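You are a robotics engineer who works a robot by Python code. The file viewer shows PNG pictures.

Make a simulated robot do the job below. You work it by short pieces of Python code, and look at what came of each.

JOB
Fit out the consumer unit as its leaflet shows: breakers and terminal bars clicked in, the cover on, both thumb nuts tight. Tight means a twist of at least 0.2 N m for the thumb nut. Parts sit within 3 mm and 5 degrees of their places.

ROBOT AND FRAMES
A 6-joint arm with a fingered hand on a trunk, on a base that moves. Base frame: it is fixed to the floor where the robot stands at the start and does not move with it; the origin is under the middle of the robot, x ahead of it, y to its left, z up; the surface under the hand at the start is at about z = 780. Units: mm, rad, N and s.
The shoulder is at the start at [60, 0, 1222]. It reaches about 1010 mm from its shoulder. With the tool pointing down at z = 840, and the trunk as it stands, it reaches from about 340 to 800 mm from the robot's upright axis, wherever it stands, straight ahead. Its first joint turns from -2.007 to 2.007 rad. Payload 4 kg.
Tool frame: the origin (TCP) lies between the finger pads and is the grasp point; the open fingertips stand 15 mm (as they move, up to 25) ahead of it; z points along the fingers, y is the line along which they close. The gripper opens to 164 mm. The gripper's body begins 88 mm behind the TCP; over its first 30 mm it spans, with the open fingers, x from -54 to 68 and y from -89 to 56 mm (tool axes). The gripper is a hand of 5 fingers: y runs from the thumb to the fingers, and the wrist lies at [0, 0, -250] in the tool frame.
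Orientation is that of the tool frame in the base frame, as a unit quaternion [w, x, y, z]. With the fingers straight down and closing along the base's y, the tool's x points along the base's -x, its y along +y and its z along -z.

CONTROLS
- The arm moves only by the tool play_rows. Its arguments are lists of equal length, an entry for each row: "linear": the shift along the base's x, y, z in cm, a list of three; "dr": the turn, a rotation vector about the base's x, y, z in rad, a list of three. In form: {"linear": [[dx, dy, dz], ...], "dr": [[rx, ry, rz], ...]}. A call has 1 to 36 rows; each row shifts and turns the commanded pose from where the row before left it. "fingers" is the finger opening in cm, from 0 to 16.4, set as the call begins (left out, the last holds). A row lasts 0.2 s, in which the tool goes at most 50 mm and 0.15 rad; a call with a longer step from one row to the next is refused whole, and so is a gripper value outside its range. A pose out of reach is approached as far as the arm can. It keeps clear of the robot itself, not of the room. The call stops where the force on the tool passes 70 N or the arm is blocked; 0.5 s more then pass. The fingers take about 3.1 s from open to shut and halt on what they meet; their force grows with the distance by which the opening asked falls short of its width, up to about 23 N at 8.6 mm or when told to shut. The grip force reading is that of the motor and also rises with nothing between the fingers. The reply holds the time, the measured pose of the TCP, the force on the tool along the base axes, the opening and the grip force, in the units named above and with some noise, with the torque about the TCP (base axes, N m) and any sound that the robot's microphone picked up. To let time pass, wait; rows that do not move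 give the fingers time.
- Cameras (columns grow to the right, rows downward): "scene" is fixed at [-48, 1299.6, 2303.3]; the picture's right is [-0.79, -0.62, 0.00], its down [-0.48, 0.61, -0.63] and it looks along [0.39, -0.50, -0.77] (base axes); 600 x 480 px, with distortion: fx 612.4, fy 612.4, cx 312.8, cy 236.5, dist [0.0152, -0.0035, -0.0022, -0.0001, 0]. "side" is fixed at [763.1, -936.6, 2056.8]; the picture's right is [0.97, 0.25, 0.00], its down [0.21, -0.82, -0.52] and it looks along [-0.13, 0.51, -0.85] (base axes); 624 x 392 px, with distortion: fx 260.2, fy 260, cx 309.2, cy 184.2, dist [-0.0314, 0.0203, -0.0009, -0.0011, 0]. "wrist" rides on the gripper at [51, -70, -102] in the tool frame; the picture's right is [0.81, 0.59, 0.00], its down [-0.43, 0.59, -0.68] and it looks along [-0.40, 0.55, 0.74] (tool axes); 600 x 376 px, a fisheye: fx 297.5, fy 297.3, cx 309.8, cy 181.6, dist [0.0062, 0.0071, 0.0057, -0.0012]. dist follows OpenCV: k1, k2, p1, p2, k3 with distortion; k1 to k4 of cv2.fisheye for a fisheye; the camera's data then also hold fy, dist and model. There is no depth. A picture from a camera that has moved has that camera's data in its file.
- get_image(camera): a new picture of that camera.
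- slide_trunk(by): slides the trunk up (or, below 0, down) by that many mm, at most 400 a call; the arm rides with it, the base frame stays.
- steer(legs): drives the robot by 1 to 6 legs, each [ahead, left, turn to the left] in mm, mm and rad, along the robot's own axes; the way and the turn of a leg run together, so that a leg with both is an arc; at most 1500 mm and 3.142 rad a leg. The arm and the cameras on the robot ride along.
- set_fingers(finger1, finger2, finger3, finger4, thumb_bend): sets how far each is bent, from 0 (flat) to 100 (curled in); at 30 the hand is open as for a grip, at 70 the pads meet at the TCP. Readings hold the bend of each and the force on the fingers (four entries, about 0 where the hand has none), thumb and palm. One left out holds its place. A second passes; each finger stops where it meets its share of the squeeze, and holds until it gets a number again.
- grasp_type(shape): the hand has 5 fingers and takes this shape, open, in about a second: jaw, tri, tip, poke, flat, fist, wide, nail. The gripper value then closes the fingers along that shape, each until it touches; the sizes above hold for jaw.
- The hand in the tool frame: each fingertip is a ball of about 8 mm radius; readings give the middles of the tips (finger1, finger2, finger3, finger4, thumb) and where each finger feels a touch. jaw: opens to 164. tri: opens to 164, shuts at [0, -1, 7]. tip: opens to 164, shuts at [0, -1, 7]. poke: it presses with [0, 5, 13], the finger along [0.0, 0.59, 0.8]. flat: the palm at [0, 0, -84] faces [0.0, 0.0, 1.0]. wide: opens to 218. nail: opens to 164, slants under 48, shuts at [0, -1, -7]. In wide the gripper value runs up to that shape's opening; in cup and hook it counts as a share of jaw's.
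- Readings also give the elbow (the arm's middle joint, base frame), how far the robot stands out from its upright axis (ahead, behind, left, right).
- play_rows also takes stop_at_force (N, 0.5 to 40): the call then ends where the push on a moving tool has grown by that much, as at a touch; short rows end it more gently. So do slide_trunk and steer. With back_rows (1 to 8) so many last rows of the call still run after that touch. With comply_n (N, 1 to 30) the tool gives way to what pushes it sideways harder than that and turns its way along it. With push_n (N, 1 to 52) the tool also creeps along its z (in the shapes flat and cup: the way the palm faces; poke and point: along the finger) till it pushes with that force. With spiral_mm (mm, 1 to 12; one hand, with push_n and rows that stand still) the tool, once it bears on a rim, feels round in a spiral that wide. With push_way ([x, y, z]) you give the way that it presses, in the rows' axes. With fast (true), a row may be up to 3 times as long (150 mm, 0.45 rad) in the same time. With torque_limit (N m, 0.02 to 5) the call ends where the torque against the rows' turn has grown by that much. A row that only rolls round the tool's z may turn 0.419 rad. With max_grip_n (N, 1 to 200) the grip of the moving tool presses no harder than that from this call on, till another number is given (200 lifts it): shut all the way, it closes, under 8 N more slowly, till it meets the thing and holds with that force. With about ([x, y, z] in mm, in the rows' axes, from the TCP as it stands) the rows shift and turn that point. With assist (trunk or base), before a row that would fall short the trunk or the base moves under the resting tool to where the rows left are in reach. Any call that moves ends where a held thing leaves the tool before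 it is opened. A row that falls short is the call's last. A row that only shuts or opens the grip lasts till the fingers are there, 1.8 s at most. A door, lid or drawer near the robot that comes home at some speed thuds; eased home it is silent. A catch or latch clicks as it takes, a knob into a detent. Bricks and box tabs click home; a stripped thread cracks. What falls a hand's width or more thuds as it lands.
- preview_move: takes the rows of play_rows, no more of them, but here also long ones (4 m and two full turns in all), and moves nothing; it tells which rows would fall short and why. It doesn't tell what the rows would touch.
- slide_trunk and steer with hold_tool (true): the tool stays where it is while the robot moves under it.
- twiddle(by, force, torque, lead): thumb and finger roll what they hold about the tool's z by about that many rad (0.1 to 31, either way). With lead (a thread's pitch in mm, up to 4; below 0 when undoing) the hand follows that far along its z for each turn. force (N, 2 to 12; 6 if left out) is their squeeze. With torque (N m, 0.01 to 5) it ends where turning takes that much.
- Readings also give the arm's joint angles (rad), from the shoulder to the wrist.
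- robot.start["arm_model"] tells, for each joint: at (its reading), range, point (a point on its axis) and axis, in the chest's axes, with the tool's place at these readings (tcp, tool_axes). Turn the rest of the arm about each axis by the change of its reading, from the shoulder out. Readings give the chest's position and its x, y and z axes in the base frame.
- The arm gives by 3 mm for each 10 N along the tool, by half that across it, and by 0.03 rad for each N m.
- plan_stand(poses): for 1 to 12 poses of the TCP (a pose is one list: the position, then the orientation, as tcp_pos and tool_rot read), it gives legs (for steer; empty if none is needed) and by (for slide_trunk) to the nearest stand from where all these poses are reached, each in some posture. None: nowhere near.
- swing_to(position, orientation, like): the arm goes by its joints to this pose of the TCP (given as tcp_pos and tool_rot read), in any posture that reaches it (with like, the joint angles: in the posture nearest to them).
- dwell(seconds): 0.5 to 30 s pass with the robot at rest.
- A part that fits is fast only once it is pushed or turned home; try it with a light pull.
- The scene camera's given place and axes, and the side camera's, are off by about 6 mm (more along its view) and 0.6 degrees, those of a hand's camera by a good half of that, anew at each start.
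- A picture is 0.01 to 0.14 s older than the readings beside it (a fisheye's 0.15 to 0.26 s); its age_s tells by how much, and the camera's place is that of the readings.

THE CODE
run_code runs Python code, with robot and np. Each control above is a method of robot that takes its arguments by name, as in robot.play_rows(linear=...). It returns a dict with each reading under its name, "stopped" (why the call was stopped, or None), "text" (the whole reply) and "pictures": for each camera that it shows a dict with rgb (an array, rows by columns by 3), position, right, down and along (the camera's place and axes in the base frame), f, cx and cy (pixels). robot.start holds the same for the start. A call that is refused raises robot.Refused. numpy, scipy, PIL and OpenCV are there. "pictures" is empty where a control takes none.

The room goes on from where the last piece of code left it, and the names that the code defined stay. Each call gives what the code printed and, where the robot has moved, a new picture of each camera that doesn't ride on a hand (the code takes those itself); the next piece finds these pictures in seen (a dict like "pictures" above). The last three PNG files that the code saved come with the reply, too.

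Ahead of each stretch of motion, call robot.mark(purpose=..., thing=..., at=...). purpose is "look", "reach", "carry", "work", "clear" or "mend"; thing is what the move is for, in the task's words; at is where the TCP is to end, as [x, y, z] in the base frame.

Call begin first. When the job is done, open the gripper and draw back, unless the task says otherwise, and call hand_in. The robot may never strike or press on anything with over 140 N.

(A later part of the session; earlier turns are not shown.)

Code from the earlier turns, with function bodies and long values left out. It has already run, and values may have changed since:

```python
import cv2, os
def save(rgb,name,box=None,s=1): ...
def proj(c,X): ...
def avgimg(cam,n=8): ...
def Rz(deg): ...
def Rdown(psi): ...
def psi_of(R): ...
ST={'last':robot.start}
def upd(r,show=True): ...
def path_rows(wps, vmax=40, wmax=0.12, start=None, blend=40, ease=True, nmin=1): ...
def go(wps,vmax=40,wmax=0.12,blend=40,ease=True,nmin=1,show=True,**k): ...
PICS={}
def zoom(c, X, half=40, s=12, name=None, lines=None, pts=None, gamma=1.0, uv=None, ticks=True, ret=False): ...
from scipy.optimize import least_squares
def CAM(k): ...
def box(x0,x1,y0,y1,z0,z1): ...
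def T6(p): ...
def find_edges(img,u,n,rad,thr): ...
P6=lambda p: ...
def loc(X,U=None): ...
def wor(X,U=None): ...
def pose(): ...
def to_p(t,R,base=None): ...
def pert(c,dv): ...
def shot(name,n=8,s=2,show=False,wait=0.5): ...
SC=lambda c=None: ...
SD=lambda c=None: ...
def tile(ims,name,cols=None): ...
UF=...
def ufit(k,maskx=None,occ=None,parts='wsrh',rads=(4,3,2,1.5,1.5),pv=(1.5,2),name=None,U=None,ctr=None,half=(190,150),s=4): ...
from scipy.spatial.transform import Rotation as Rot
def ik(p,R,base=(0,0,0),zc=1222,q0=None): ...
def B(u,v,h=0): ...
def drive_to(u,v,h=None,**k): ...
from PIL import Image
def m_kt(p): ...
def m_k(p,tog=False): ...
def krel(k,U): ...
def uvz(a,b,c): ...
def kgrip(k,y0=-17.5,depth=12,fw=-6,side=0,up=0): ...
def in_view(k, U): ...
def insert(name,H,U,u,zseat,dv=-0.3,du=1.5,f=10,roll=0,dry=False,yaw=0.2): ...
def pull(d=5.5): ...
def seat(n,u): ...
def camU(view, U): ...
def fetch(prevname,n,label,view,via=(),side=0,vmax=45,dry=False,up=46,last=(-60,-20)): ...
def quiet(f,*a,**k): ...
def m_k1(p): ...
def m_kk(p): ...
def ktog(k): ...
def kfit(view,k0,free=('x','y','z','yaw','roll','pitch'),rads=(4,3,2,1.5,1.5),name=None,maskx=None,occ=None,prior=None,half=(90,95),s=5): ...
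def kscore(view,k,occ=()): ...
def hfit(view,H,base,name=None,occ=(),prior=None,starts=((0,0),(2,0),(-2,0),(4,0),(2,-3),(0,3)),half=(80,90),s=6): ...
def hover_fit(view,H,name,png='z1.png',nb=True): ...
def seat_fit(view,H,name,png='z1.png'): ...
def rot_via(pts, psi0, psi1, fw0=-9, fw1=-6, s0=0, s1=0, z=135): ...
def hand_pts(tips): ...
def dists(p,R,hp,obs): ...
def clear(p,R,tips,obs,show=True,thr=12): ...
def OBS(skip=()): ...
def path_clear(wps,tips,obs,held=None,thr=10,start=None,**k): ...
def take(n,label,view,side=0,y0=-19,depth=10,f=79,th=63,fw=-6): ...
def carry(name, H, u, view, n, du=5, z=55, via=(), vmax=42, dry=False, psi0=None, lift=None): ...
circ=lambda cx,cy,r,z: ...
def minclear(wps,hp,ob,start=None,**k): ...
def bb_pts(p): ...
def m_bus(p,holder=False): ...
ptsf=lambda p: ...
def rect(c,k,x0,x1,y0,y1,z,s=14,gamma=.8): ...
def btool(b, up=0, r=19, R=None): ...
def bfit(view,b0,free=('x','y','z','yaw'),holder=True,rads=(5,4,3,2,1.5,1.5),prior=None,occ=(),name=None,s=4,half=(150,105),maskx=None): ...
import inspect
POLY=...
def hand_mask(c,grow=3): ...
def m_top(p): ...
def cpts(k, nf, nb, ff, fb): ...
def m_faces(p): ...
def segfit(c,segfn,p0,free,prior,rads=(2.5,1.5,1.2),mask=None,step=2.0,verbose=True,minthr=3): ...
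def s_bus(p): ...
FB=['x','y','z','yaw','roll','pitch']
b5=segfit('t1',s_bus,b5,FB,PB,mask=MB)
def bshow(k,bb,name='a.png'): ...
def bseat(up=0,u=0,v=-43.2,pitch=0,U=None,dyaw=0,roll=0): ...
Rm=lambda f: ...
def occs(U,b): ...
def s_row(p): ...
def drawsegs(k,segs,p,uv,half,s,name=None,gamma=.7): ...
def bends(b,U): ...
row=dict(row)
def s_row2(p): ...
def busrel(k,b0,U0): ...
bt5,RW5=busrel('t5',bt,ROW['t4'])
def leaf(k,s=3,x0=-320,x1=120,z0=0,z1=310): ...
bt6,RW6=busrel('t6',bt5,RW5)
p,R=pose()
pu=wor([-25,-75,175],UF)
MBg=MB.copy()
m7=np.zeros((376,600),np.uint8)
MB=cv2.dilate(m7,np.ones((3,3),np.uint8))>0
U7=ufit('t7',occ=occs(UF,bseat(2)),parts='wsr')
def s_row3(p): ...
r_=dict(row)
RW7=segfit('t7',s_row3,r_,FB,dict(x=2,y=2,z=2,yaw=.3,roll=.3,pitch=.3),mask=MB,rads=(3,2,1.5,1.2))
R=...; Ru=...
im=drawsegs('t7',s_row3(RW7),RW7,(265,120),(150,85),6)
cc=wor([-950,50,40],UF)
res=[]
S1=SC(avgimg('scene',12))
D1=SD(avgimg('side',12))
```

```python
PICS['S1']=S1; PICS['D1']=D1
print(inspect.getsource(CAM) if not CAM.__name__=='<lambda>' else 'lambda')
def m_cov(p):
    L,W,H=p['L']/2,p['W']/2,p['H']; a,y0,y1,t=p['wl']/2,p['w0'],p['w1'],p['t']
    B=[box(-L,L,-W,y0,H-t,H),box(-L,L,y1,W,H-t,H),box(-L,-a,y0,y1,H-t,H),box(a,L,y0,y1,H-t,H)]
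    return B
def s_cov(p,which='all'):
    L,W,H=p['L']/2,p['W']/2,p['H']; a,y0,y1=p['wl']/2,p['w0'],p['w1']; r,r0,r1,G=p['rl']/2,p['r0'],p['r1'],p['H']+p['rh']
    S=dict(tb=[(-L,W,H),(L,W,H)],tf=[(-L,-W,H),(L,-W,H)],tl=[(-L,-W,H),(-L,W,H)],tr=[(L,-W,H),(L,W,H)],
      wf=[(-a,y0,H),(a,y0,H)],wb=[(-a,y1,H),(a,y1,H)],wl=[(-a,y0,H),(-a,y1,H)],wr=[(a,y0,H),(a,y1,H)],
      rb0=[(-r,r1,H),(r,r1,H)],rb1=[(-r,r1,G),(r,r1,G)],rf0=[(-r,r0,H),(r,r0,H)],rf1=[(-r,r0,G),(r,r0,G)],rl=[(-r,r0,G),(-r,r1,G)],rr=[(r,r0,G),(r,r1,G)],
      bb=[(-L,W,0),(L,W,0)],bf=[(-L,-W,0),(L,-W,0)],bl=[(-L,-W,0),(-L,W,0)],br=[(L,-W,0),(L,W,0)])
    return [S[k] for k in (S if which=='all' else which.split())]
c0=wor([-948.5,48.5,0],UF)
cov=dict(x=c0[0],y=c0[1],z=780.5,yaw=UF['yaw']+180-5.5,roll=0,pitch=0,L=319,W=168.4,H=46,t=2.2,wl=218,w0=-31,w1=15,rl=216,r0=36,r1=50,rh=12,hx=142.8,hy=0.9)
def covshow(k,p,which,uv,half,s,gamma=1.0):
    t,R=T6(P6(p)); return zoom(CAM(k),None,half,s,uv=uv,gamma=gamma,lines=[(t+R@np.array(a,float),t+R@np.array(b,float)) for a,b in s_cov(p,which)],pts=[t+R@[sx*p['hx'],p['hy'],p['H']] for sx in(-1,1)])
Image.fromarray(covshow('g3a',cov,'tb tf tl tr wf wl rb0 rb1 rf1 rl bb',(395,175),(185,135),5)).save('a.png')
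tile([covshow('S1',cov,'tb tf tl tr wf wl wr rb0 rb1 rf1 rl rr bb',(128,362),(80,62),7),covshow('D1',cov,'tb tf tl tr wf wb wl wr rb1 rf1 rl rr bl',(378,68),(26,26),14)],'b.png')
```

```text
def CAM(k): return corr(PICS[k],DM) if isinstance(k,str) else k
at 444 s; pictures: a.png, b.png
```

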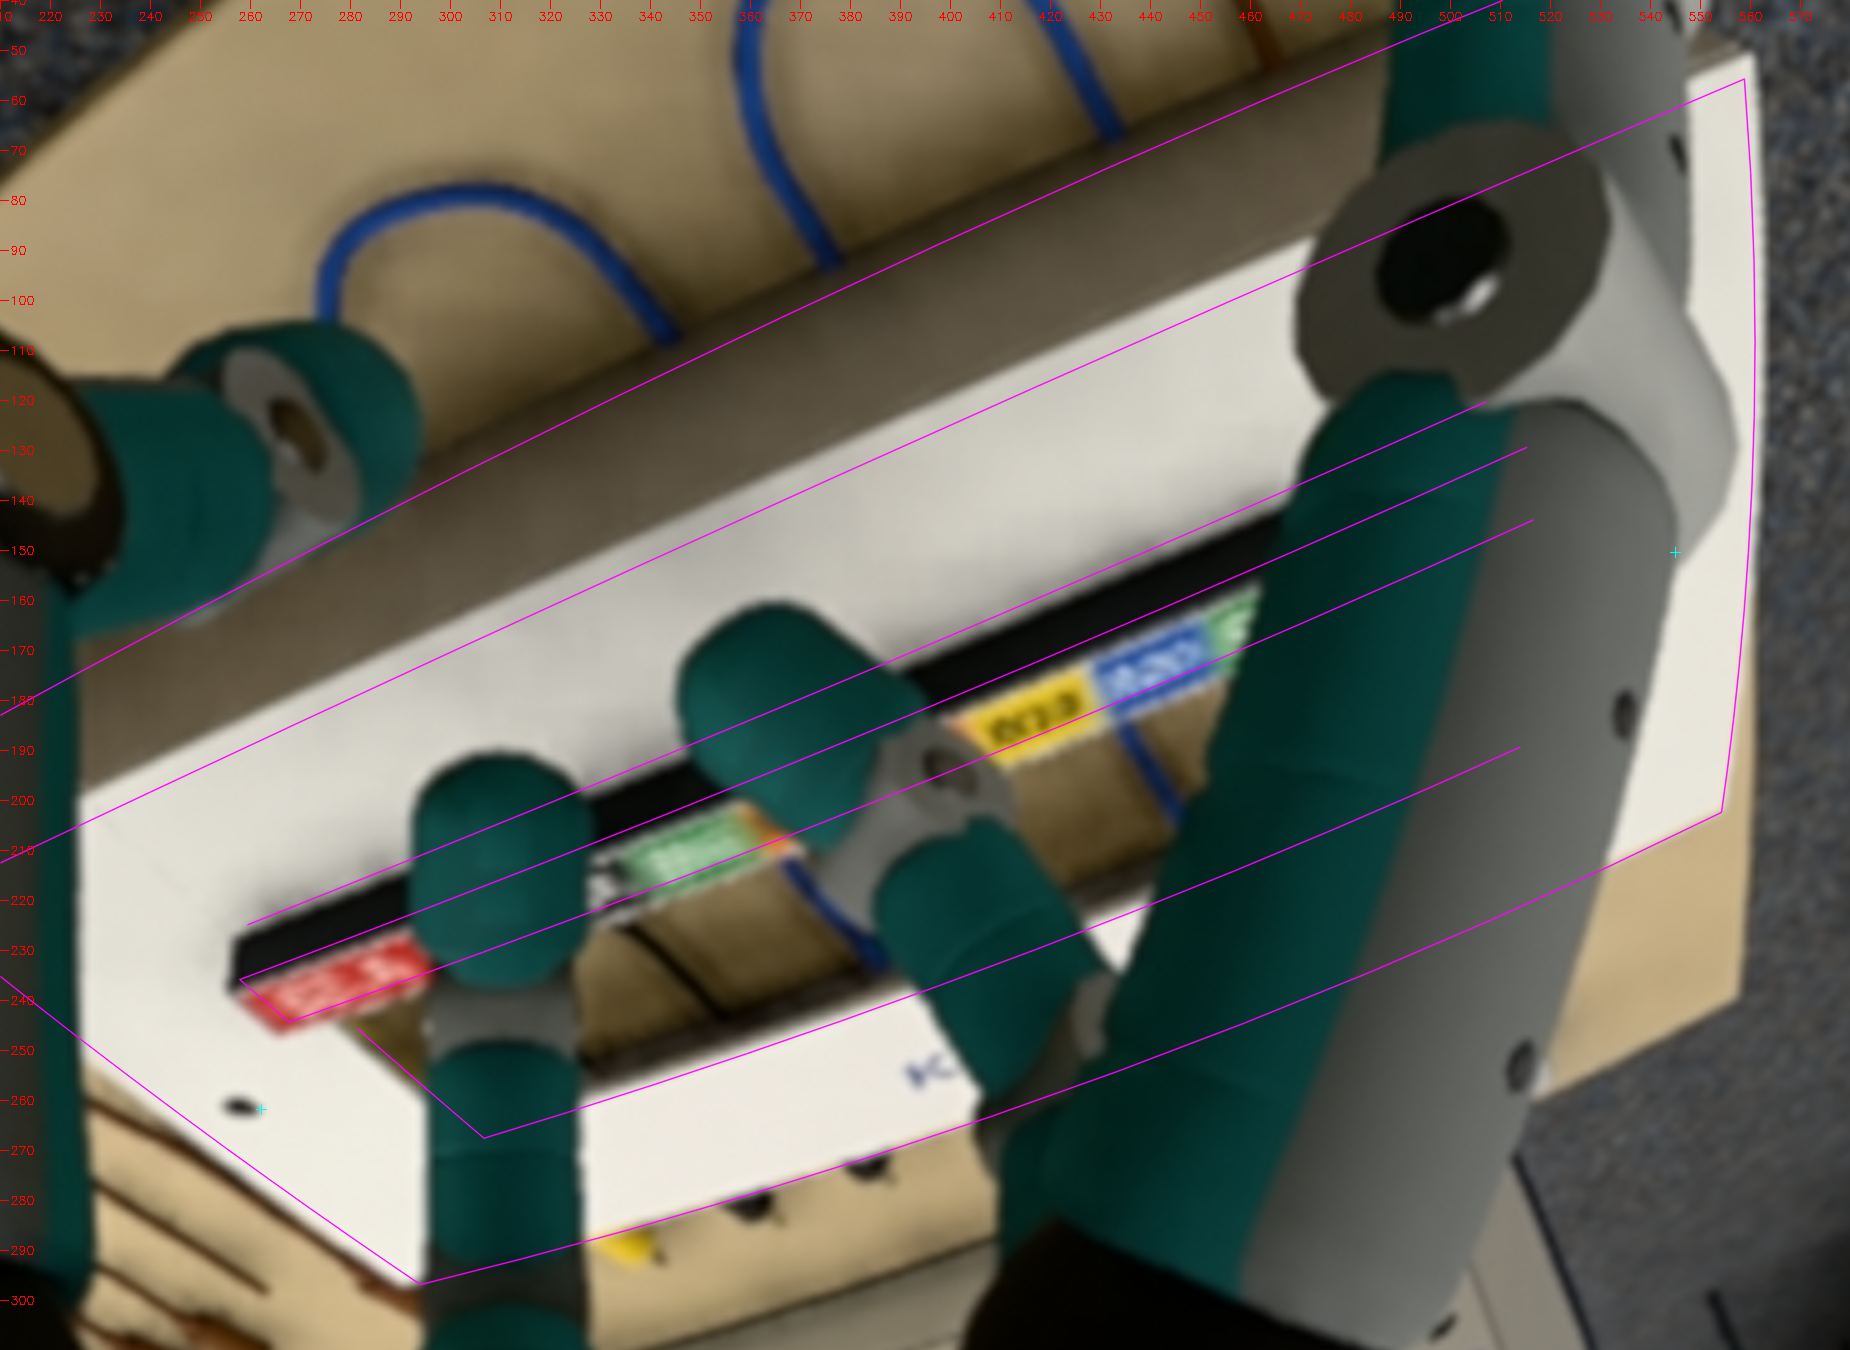

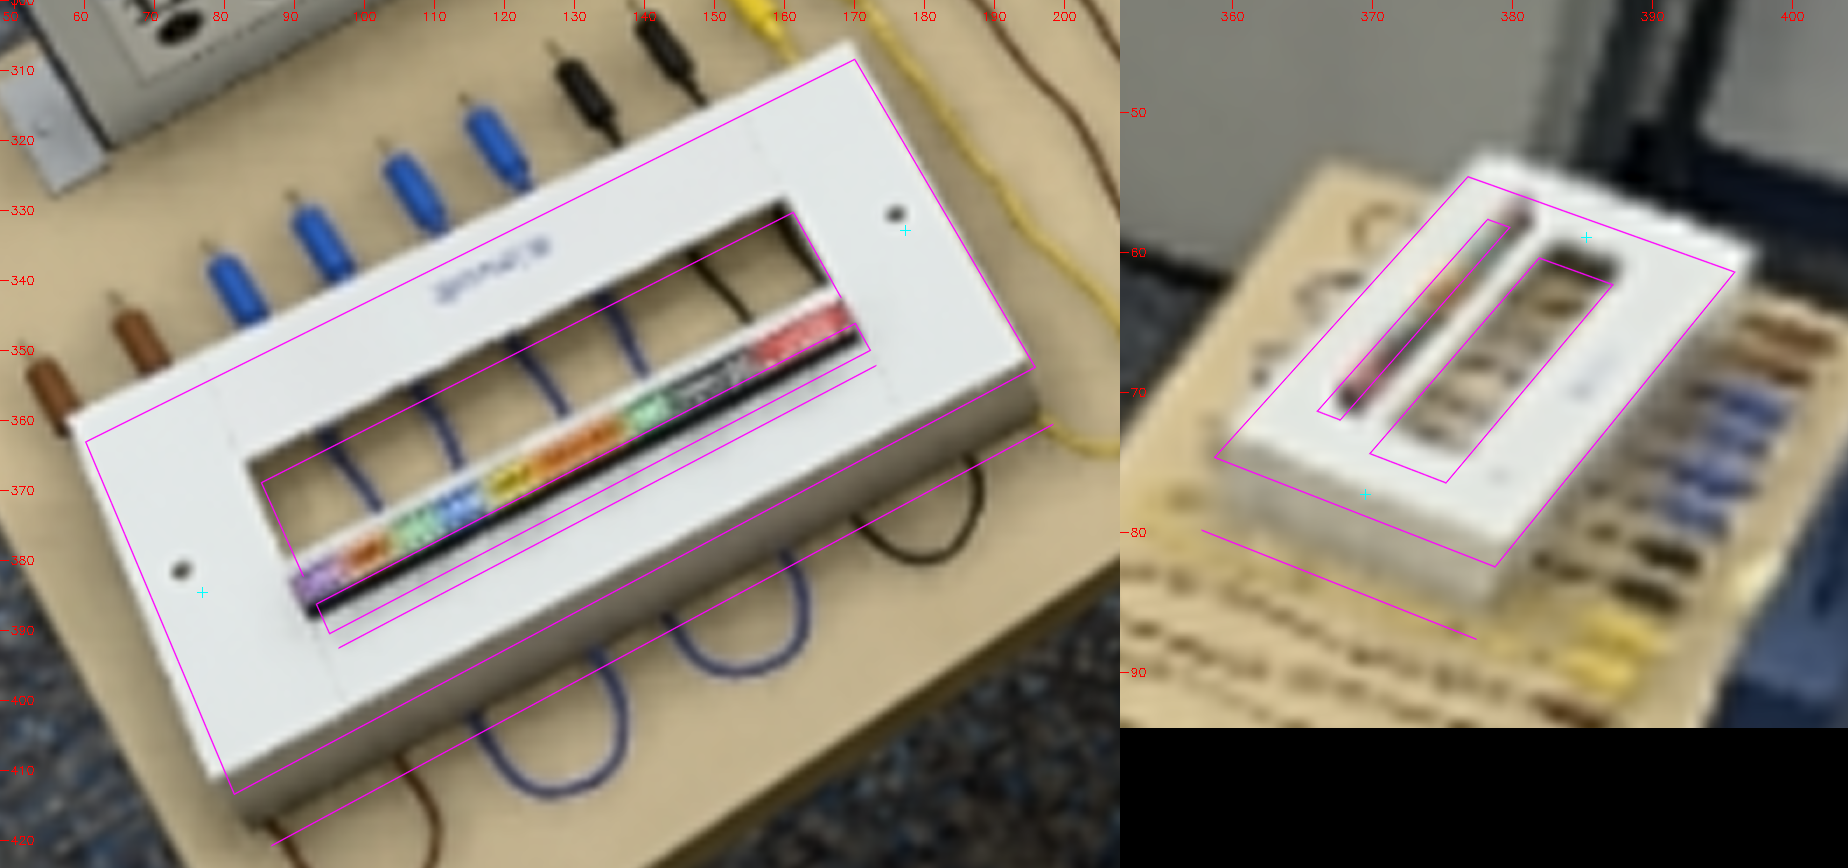

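```python
PICS.pop('S1'); PICS.pop('D1')
def msegfit(V,p0,free,prior,rads=(5,4,3,2,1.5,1.2),step=3.0,minthr=4,verbose=True):
    # V: list of dict(c=camera,seg=fn,mask=,pv=(mm,mrad),pts=fn->[(X,uv)],rs=radius scale)
    p=dict(p0); pi=dict(p0); nf=len(free); dv=np.zeros((len(V),6)); cs=[CAM(v['c']) for v in V]; ims=[c['rgb'].astype(np.float32) for c in cs]
    sig=np.array([[v.get('pv',(.01,.01))[0]]*3+[v.get('pv',(.01,.01))[1]]*3 for v in V])
    for rad in rads:
        t,R=T6(P6(p)); D=[]
        for j,v in enumerate(V):
            if rad==0: break
            c=pert(cs[j],dv[j]); im=ims[j]; mask=v.get('mask')
            for i,(A,B_) in enumerate(np.array(v['seg'](p),float)):
                ln=np.linalg.norm(B_-A); n_=max(3,int(ln/v.get('step',step))); fr=(np.arange(n_)+.5)/n_; fr=fr[(fr*ln>2)&((1-fr)*ln>2)]
                if not len(fr): continue
                X=(A+fr[:,None]*(B_-A))@R.T+t; u=proj(c,X); d=proj(c,X+R@(B_-A)*1e-3)-u; d/=np.linalg.norm(d,axis=1)[:,None]; n=np.c_[-d[:,1],d[:,0]]
                ok=(u[:,0]>5)&(u[:,0]<im.shape[1]-6)&(u[:,1]>5)&(u[:,1]<im.shape[0]-6)&((X-c['position'])@np.array(c['along'])>0)
                if mask is not None: ok&=~mask[np.clip(u[:,1].round().astype(int),0,mask.shape[0]-1),np.clip(u[:,0].round().astype(int),0,mask.shape[1]-1)]
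                if not ok.any(): continue
                fr,u,n=fr[ok],u[ok],n[ok]; k,off,g=find_edges(im,u,n,max(1.2,rad*v.get('rs',1)),minthr)
                if k.any(): D.append((j,i,fr[k],(u+off[:,None]*n)[k],n[k],np.clip(g[k]/20,.25,1)**.5))
        def f(x,split=False):
            q=dict(p); q.update(zip(free,x[:nf])); d=x[nf:].reshape(-1,6); t,R=T6(P6(q)); C=[pert(c,a) for c,a in zip(cs,d)]; S=[np.array(v['seg'](q),float) for v in V]; r=[np.zeros(0)]
            for j,i,fr,u,n,w in D: r.append(((proj(C[j],(S[j][i,0]+fr[:,None]*(S[j][i,1]-S[j][i,0]))@R.T+t)-u)*n).sum(1)*(1 if split else w))
            if split: return [(d_[0],d_[1],len(a),round(float(np.median(a)),1)) for d_,a in zip(D,r[1:]) if abs(np.median(a))>0.35]
            r=np.concatenate(r); s_=max(.35,rad*.25); r=np.sign(r)*s_*np.sqrt(np.log1p((r/s_)**2))
            rp=[(proj(C[j],R@np.array(X,float)+t)-np.array(uv))*2 for j,v in enumerate(V) if 'pts' in v for X,uv in v['pts'](q)]
            return np.r_[r,np.ravel(rp),[(q[k]-pi[k])/prior.get(k,5) for k in free],(d/sig).ravel()]
        sol=least_squares(f,np.r_[[p[k] for k in free],dv.ravel()],max_nfev=15); p.update(zip(free,map(float,sol.x[:nf]))); dv=sol.x[nf:].reshape(-1,6)
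    sd=np.sqrt(np.diag(np.linalg.pinv(sol.jac.T@sol.jac)))
    if verbose: print('cost %.1f'%(2*sol.cost),' '.join('%s=%.2f(%.2f)'%(k,p[k],sd[i]) for i,k in enumerate(free)),'off:',f(sol.x,True)); print(dv.round(1))
    return p,[pert(c,a) for c,a in zip(cs,dv)]
mg=np.zeros((376,600),np.uint8)
for q in [[(130,300),(160,130),(200,100),(250,105),(280,100),(298,125),(288,150),(250,168),(229,170),(232,376),(130,376)],[(290,200),(310,187),(331,200),(331,376),(290,376)],
          [(342,175),(365,157),(385,165),(415,198),(436,235),(420,300),(404,258),(382,225),(370,212),(345,195)],[(404,280),(440,210),(470,125),(464,95),(484,62),(484,0),(552,0),(551,100),(561,125),(549,160),(500,310),(404,330)]]: cv2.fillPoly(mg,[np.array(q,np.int32)],1)
mg=mg>0
hole=lambda q,sx:[sx*q['hx'],q['hy'],q['H']]
V=[dict(c='g3a',seg=lambda p:s_cov(p,'tb tf tl tr wf wl rb0 rb1 rf1 rl bb'),mask=mg,pv=(1.5,2),pts=lambda q:[(hole(q,-1),(258,261.3)),([q['L']/2,q['W']/2,q['H']],(560.6,50.6)),([q['L']/2,-q['W']/2,q['H']],(555,202.5)),([-q['rl']/2,q['r1'],q['H']],(257,228)),([-q['rl']/2,q['r1'],q['H']+q['rh']],(256,238.5)),([-q['rl']/2,q['r0'],q['H']+q['rh']],(266,247))]),
   dict(c=S1,seg=lambda p:s_cov(p,'tb tf tl tr wf wb wl wr rb0 bb'),pv=(3,2),rs=.5,step=6,pts=lambda q:[(hole(q,-1),(175.9,330.6)),(hole(q,1),(73.9,381.4)),([q['L']/2,q['W']/2,q['H']],(78,411.3)),([-q['L']/2,-q['W']/2,q['H']],(169.4,305.6)),([q['rl']/2,q['r1'],q['H']],(92.3,388.6)),([-q['wl']/2,q['w0'],q['H']],(160.3,328.4))]),
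   dict(c=D1,seg=lambda p:s_cov(p,'tb tf tl tr wf wb'),pv=(3,2),rs=.4,step=12)]
FC='x y z yaw roll pitch L W H wl w0 w1 rl r0 r1 rh hx hy'.split()
cov1,CV=msegfit(V,cov,FC,dict(z=2,yaw=3,roll=.7,pitch=.5,L=3,W=3,H=3,hx=1,hy=2,rh=6,r0=10,r1=10),rads=(0,3,2,1.5,1.2))
Image.fromarray(covshow(CV[0],cov1,'tb tf tl tr wf wl rb0 rb1 rf1 rl bb',(395,175),(185,135),5)).save('a.png')
tile([covshow(CV[1],cov1,'tb tf tl tr wf wb wl wr rb0 rb1 rf1 rl rr bb',(128,362),(80,62),7),covshow(CV[2],cov1,'tb tf tl tr wf wb wl wr rb1 rf1 rl rr bl',(378,68),(26,26),14)],'b.png')
print(loc([cov1['x'],cov1['y'],cov1['z']],UF),cov1['yaw']-UF['yaw'])
```

```text
cost 29.6 x=836.65(1.49) y=978.49(1.46) z=780.27(1.33) yaw=69.81(0.13) roll=0.01(0.20) pitch=0.11(0.16) L=321.59(0.78) W=170.93(0.66) H=48.50(0.53) wl=218.53(1.00) w0=-30.49(0.37) w1=15.54(0.57) rl=218.80(1.07) r0=31.00(0.48) r1=44.96(0.32) rh=12.12(0.27) hx=143.08(0.54) hy=0.51(0.62) off: [(0, 9, 2, 0.4)]
[[ 0.6  0.3  0.3  0.3 -0.5 -1.2]
 [-0.4 -2.1 -0.8 -0.4 -1.6  1.1]
 [-0.5  0.3  0.1 -0.2  0.5  0.3]]
[-948.58   44.55    0.46] 174.0140566310903
at 444 s; pictures: a.png, b.png
```

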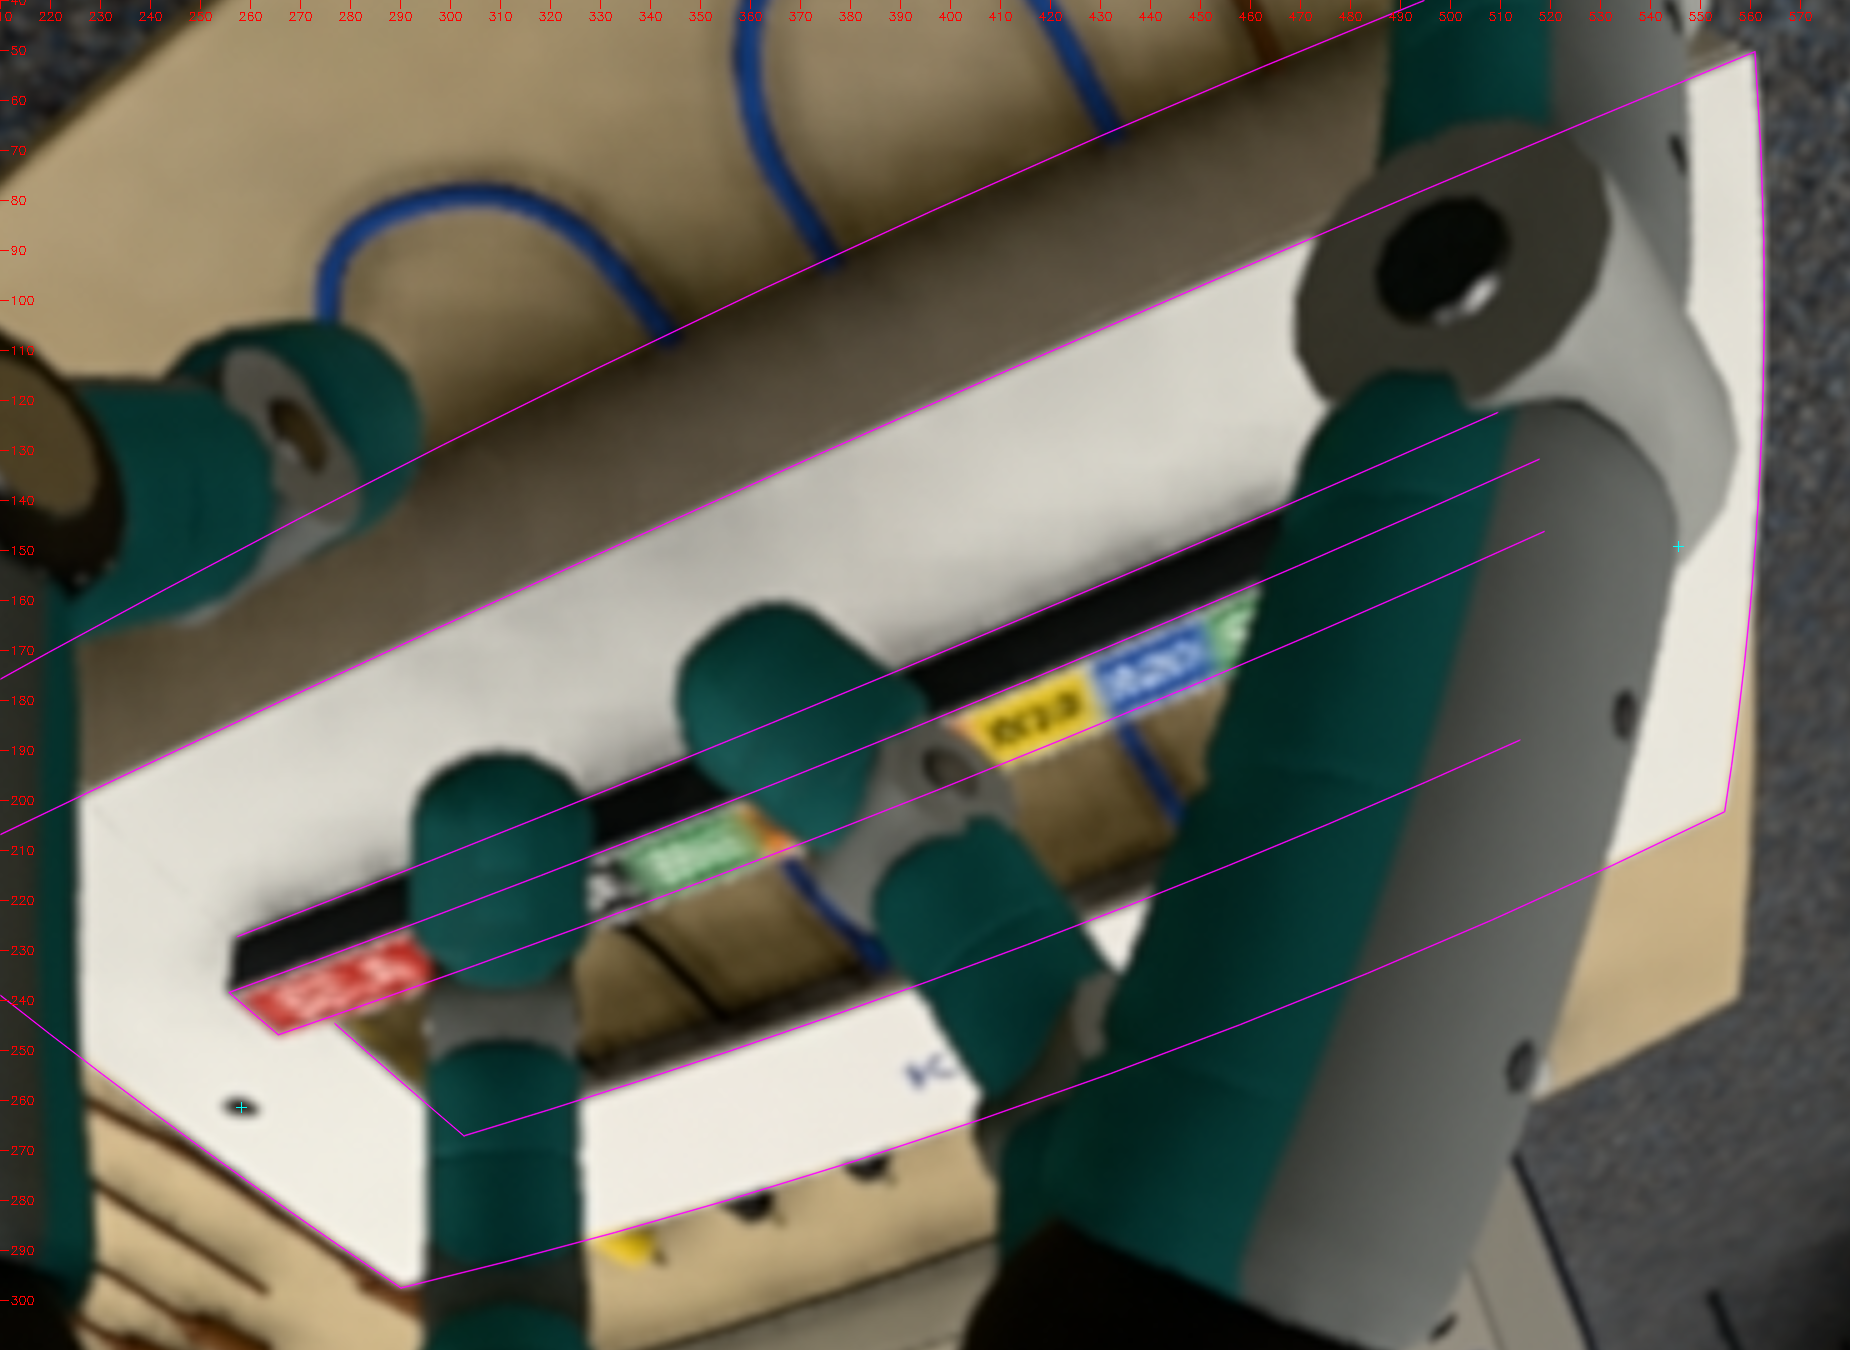

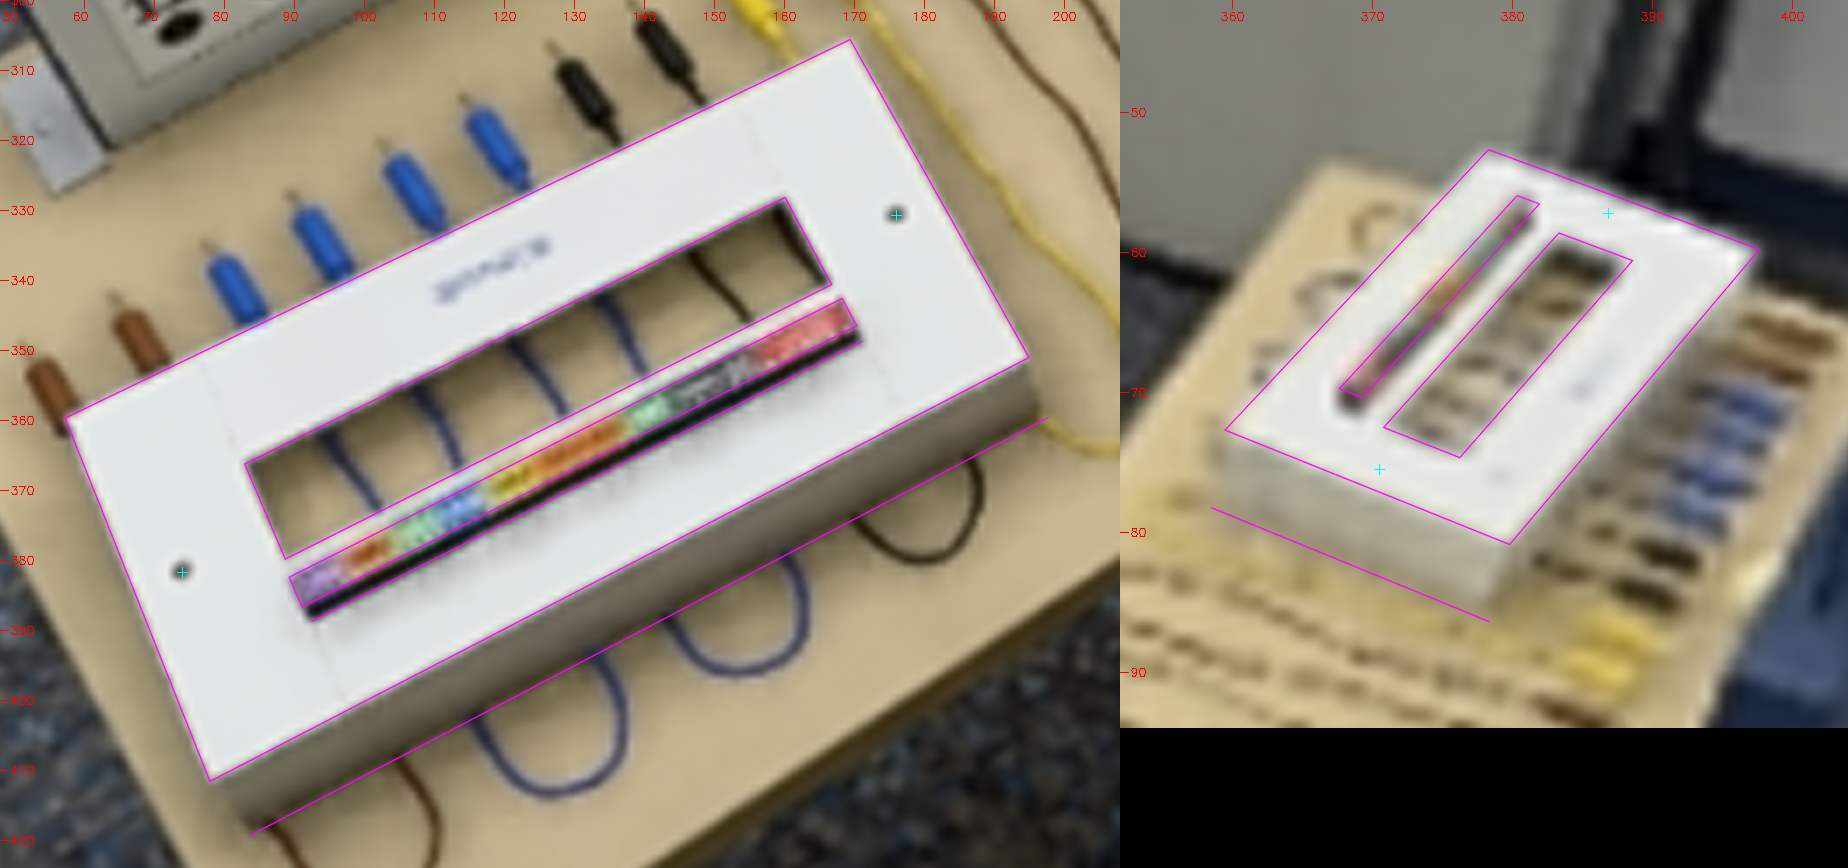

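```python
cov=dict(cov1)
AL=np.radians(12); RT=38.6
def covtool(p,up=0,dy=0,al=AL,rt=RT,zt=8.0):
    t,Rc=T6(P6(p)); y=np.array([0,np.cos(al),-np.sin(al)]); z=np.array([0,-np.sin(al),-np.cos(al)]); Rl=np.c_[np.cross(y,z),y,z]
    th=np.array([0,p['r0']-7+dy,p['H']+zt+up]); return t+Rc@(th+rt*y-7*z),Rc@Rl
pg,Rg=covtool(cov); print(pg,psi_of(Rg),loc(pg,UF))
def covseat(up=0,U=None,du=0,dv=0):
    U=U or UF; tu,Ru=T6(P6(U)); return to_p(tu+Ru@[du,0.4+dv,74.5-cov['H']+up],Ru,cov)
pp,Rp=covtool(covseat()); print(pp,psi_of(Rp),loc(pp,UF))
print(ik(pg,Rg,B(-690,-470))); print(ik(pp,Rp,B(-100,-470)))
```

```text
[ 777.37 1000.4   835.59] 69.83742155603892 [-955.28  -18.29   55.79]
[622.43  54.22 861.13] -104.20007386035695 [-0.   63.61 81.32]
(array([-0.39,  0.75,  0.  ,  2.09, -0.76,  0.21, -1.66]), np.float64(3.024794331471329e-13))
(array([ 0.46,  0.85,  0.  ,  1.72, -0.06,  0.77, -0.16]), np.float64(1.281415712888294e-13))
at 444 s; pictures: none, as the robot has not moved
```

```python
def jpath(wps,base,start,q0=None,every=2,**k):
    lin,dr=path_rows(wps,start=start,**k); p,R=start; q=np.array(ST['last']['joint angles'] if q0 is None else q0); Q=[q]
    for l,d in zip(lin,dr):
        p=p+np.array(l)*10; R=Rot.from_rotvec(d).as_matrix()@R; q,e=ik(p,R,base,q0=q); Q.append(q)
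        if e>1: print('short',len(Q),e)
    Q=np.array(Q); print('rows',len(lin),'max step',np.abs(np.diff(Q,axis=0)).max(0).round(2),'min q6',Q[:,5].min().round(2),'q7',Q[:,6].min().round(2),Q[:,6].max().round(2),'end',Q[-1].round(2)); return Q
SU=(-660,-505)
p,R=pose(); x,y,hd=ST['last']['robot x, y, heading']; b_=B(*SU); ps=p+[b_[0]-x,b_[1]-y,0]
print(loc(ps,UF))
ph,Rh=covtool(cov,up=45,dy=-3)
def via(Ra,Rb,f,turn):   # turn (deg) about the vertical, tilt blended
    Ta=Rz(-psi_of(Ra))@Ra; Tb=Rz(-psi_of(Rb))@Rb
    return Rz(psi_of(Ra)+turn*f)@Rot.from_rotvec(Rot.from_matrix(Tb@Ta.T).as_rotvec()*f).as_matrix()@Ta
turn=psi_of(Rh)-psi_of(R); print(turn)
wps=[(ps+(ph-ps)*.5+[0,0,15],via(R,Rh,.55,turn)),(ph,Rh)]
Q=jpath(wps,b_,(ps,R),vmax=30,wmax=.14,blend=30)
print(ik(pg,Rg,b_,q0=Q[-1]))
```

```text
[-1029.95  -137.95   173.06]
119.64866471394011
rows 17 max step [0.02 0.02 0.   0.02 0.04 0.05 0.13] min q6 0.35 q7 -2.0 -0.1 end [-0.4   0.7   0.    1.97 -0.43  0.35 -2.  ]
(array([-0.4 ,  0.81,  0.  ,  1.94, -0.54,  0.28, -1.88]), np.float64(1.3135160975667245e-13))
at 444 s; pictures: none, as the robot has not moved
```

```python
robot.mark(purpose='reach',thing='cover',at=[float(x) for x in pg])
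upd(robot.set_fingers(finger1=0,finger2=48,finger3=48,finger4=0,thumb_bend=53))
drive_to(*SU)
p,R=pose(); print(loc(p,UF),ST['last']['fingertips'])
ph,Rh=covtool(cov,up=40,dy=0)
turn=psi_of(Rh)-psi_of(R)
go([(p+(ph-p)*.5+[0,0,15],via(R,Rh,.55,turn)),(ph,Rh)],vmax=30,wmax=.14,blend=30)
c=shot('c1',show=True); print(ST['last']['fingertips'])
```

```text
t 445.1 tcp [498.3 110.3 953.1] psi -49.8 z [ 0. -0. -1.] F [ 0.7  0.2 -0.1] M [ 0.01 -0.03 -0.03] open 98.3 grip 0.1 ff [0.0, 0.0, 0.0, 0.0, 0.0, 0.1] stop None
   >> mean force: [-0.06, 0.05, 0.24]
leg [173.5 994.1   0. ]
t 450.0 tcp [ 666.  1086.5  953.2] psi -48.8 z [ 0.  0. -1.] F [-0.3 -0.1  0.5] M [-0.05  0.02 -0.03] open 98.3 grip 0.0 ff [0.0, 0.0, 0.1, 0.0, 0.1, 0.2] stop None
[224.9, 814.8, 0.01] [-639.83 -508.35 -779.81]
[-1011.43  -147.38   173.39] [[112.1, -35.6, -11.5], [30.7, 43.1, 6.0], [-30.2, 42.7, 6.6], [-111.4, -36.5, -10.1], [-0.1, -43.1, 6.8]]
t 453.8 tcp [775.7 999.6 875.1] psi 69.8 z [ 0.19 -0.08 -0.98] F [ 0.5 -0.1  0.2] M [ 0.   -0.02  0.  ] open 98.3 grip 0.0 ff [0.1, 0.1, 0.1, 0.1, 0.0, 0.0] stop None
   >> joints allow a turn about the tool's z of: [4.887, -1.047]
t 454.3 tcp [775.7 999.4 875.3] psi 69.7 z [ 0.19 -0.08 -0.98] F [ 0.2  0.4 -0.7] M [-0.01  0.   -0.02] open 98.3 grip 0.1 ff [0.1, 0.0, 0.0, 0.1, 0.0, 0.1] stop None
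   >> mean force: [-0.22, -0.16, -0.02]
c1 rest tcp [776.52 999.93 874.35] psi 69.74 z [190.  -75.9]
[[112.1, -35.6, -11.5], [30.7, 43.1, 6.0], [-30.2, 42.7, 6.6], [-111.4, -36.5, -10.1], [-0.1, -43.1, 6.8]]
at 454 s; pictures: scene, side, c1.png
```

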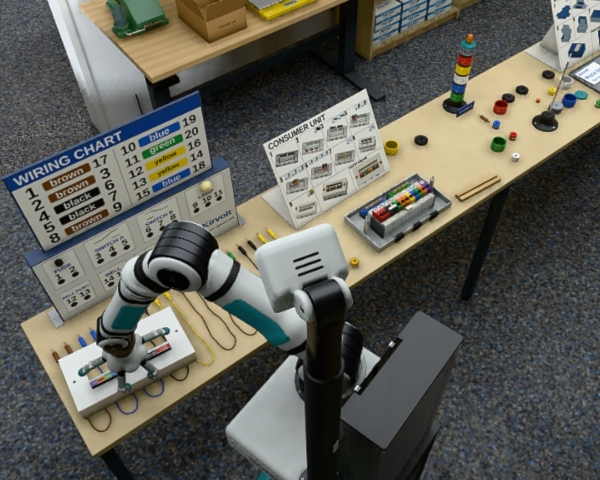

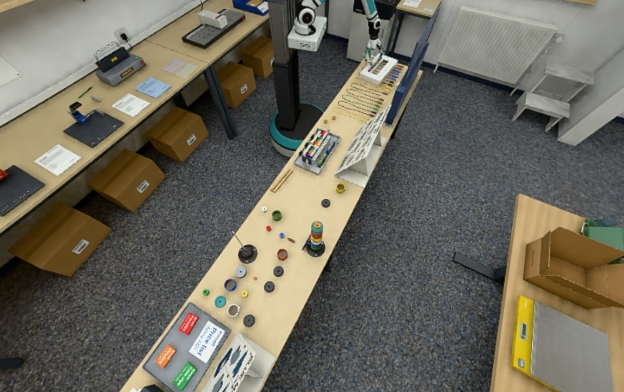

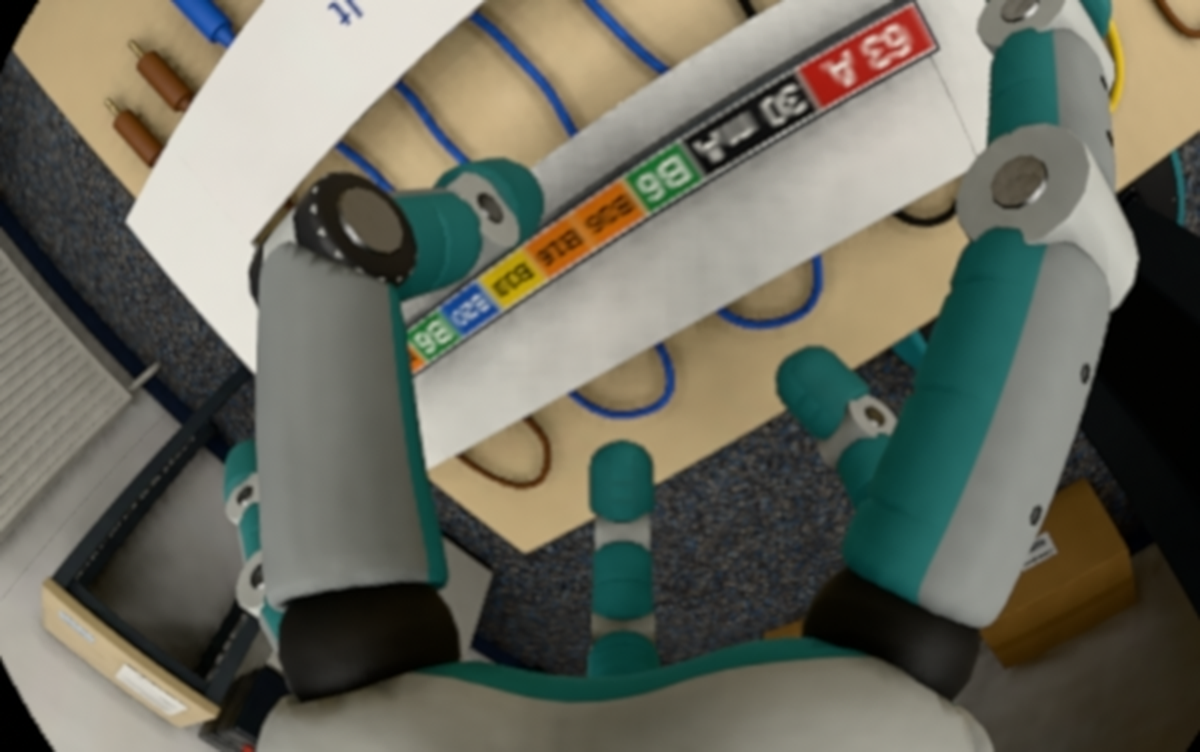

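```python
def pmask(polys,grow=1):
    m=np.zeros((376,600),np.uint8); [cv2.fillPoly(m,[np.array(q,np.int32)],1) for q in polys]
    return cv2.dilate(m,np.ones((2*grow+1,2*grow+1),np.uint8))>0
P_F1=POLY[2]; P_BODY=POLY[5]
mc1=pmask([[(128,300),(123,120),(145,100),(152,88),(175,83),(200,94),(218,92),(232,78),(258,78),(273,95),(268,120),(235,140),(205,152),(226,290),(230,376),(128,376)],
 [(386,185),(402,171),(420,176),(440,200),(450,230),(425,255),(390,205)],[(292,230),(311,217),(330,230),(330,340),(292,340)],P_F1,P_BODY,POLY[3]],2)
V=[dict(c='c1',seg=lambda p:s_cov(p,'tb tf tr wf wb rb1 rf0 rf1 rl'),mask=mc1,pv=(1.0,1.5),pts=lambda q:[([q['L']/2,-q['W']/2,q['H']],(62.5,110)),([-q['rl']/2,q['r1'],q['H']+q['rh']],(470,25))]),
   dict(V[0],pv=(3,4)),dict(V[1],pv=(4,2))]
cov2,CV=msegfit(V,cov,FC,dict(z=2,yaw=3,roll=.7,pitch=.5,L=3,W=3,H=3,hx=.5,hy=2,rh=3,r0=3,r1=3),rads=(0,3,2,1.5,1.2))
cov3,_=msegfit([dict(V[0],pv=(.01,.01))],cov2,FB,dict(roll=.3,pitch=.3,yaw=1),rads=(3,2,1.5,1.2))
Image.fromarray(covshow('c1',cov3,'tb tf tr wf wb rb1 rf0 rf1 rl',(270,125),(225,125),4)).save('a.png')
print(loc([cov3['x'],cov3['y'],cov3['z']],UF),cov3['yaw']-UF['yaw'], cov3['z']+cov3['H'])
```

```text
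cost 68.3 x=834.16(0.99) y=981.58(1.02) z=779.08(1.05) yaw=69.88(0.09) roll=-0.18(0.16) pitch=0.02(0.14) L=321.31(0.83) W=170.02(0.49) H=48.80(0.43) wl=218.44(1.00) w0=-31.36(0.22) w1=15.51(0.22) rl=218.50(0.90) r0=30.84(0.23) r1=44.84(0.20) rh=12.42(0.21) hx=143.07(0.40) hy=0.24(0.60) off: [(0, 6, 30, -1.2), (0, 8, 2, 0.7), (1, 4, 21, 0.5)]
[[ 0.4 -0.4  0.5 -0.1  0.4 -0.5]
 [-2.   2.9 -0.9  0.5 -2.3 -1.4]
 [-1.7 -1.2 -2.2  0.6 -1.   1.5]]
cost 34.0 x=833.70(0.13) y=981.94(0.22) z=778.54(0.23) yaw=69.94(0.05) roll=-0.23(0.14) pitch=0.04(0.15) off: [(0, 6, 31, -1.3), (0, 8, 2, 0.7)]
[[ 0. -0.  0.  0. -0. -0.]]
[-951.2    40.85   -1.26] 174.13715472834062 827.3364013454122
at 454 s; pictures: a.png
```

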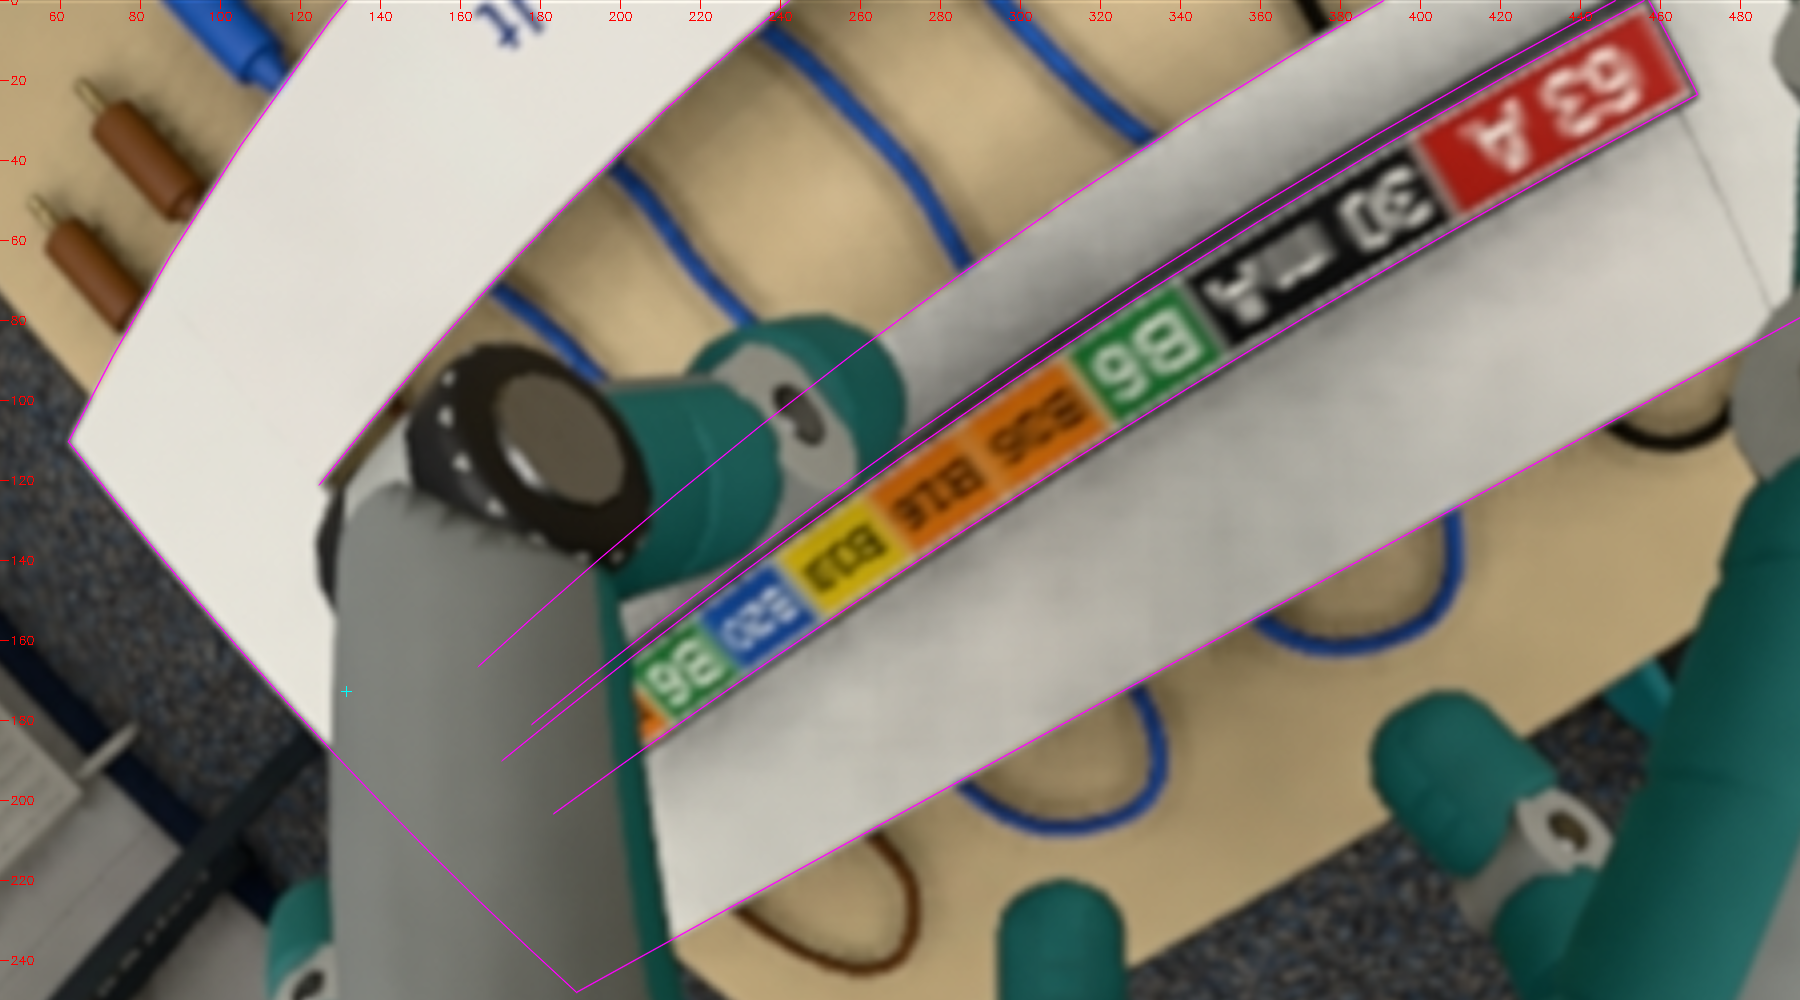

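```python
cov=dict(cov3)
pg,Rg=covtool(cov,up=-0.5)
robot.mark(purpose='reach',thing='cover',at=[float(x) for x in pg])
go([(pg+[0,0,18],Rg),(pg,Rg)],vmax=5,wmax=.05,blend=8,stop_at_force=2.0)
c=shot('c2',show=True); print(ST['last']['fingertips'])
```

```text
t 457.0 tcp [ 773.9 1004.5  835.9] psi 69.9 z [ 0.2  -0.07 -0.98] F [ 0.  -0.3 -0.1] M [-0.01 -0.03 -0.01] open 98.3 grip 0.2 ff [0.1, 0.1, 0.0, 0.0, 0.1, 0.0] stop None
   >> joints allow a turn about the tool's z of: [4.887, -1.047]
t 457.5 tcp [ 774.  1004.8  835.8] psi 69.9 z [ 0.2  -0.07 -0.98] F [0.1 0.1 0.8] M [-0.02 -0.01  0.  ] open 98.3 grip 0.1 ff [0.0, 0.1, 0.0, 0.1, 0.0, 0.1] stop None
   >> mean force: [-0.19, 0.21, -0.03]
c2 rest tcp [ 774.33 1006.05  834.02] psi 69.89 z [197.  -69.8]
[[112.1, -35.6, -11.5], [30.7, 43.1, 6.0], [-30.2, 42.7, 6.6], [-111.4, -36.5, -10.1], [-0.1, -43.1, 6.8]]
at 458 s; pictures: scene, side, c2.png
```

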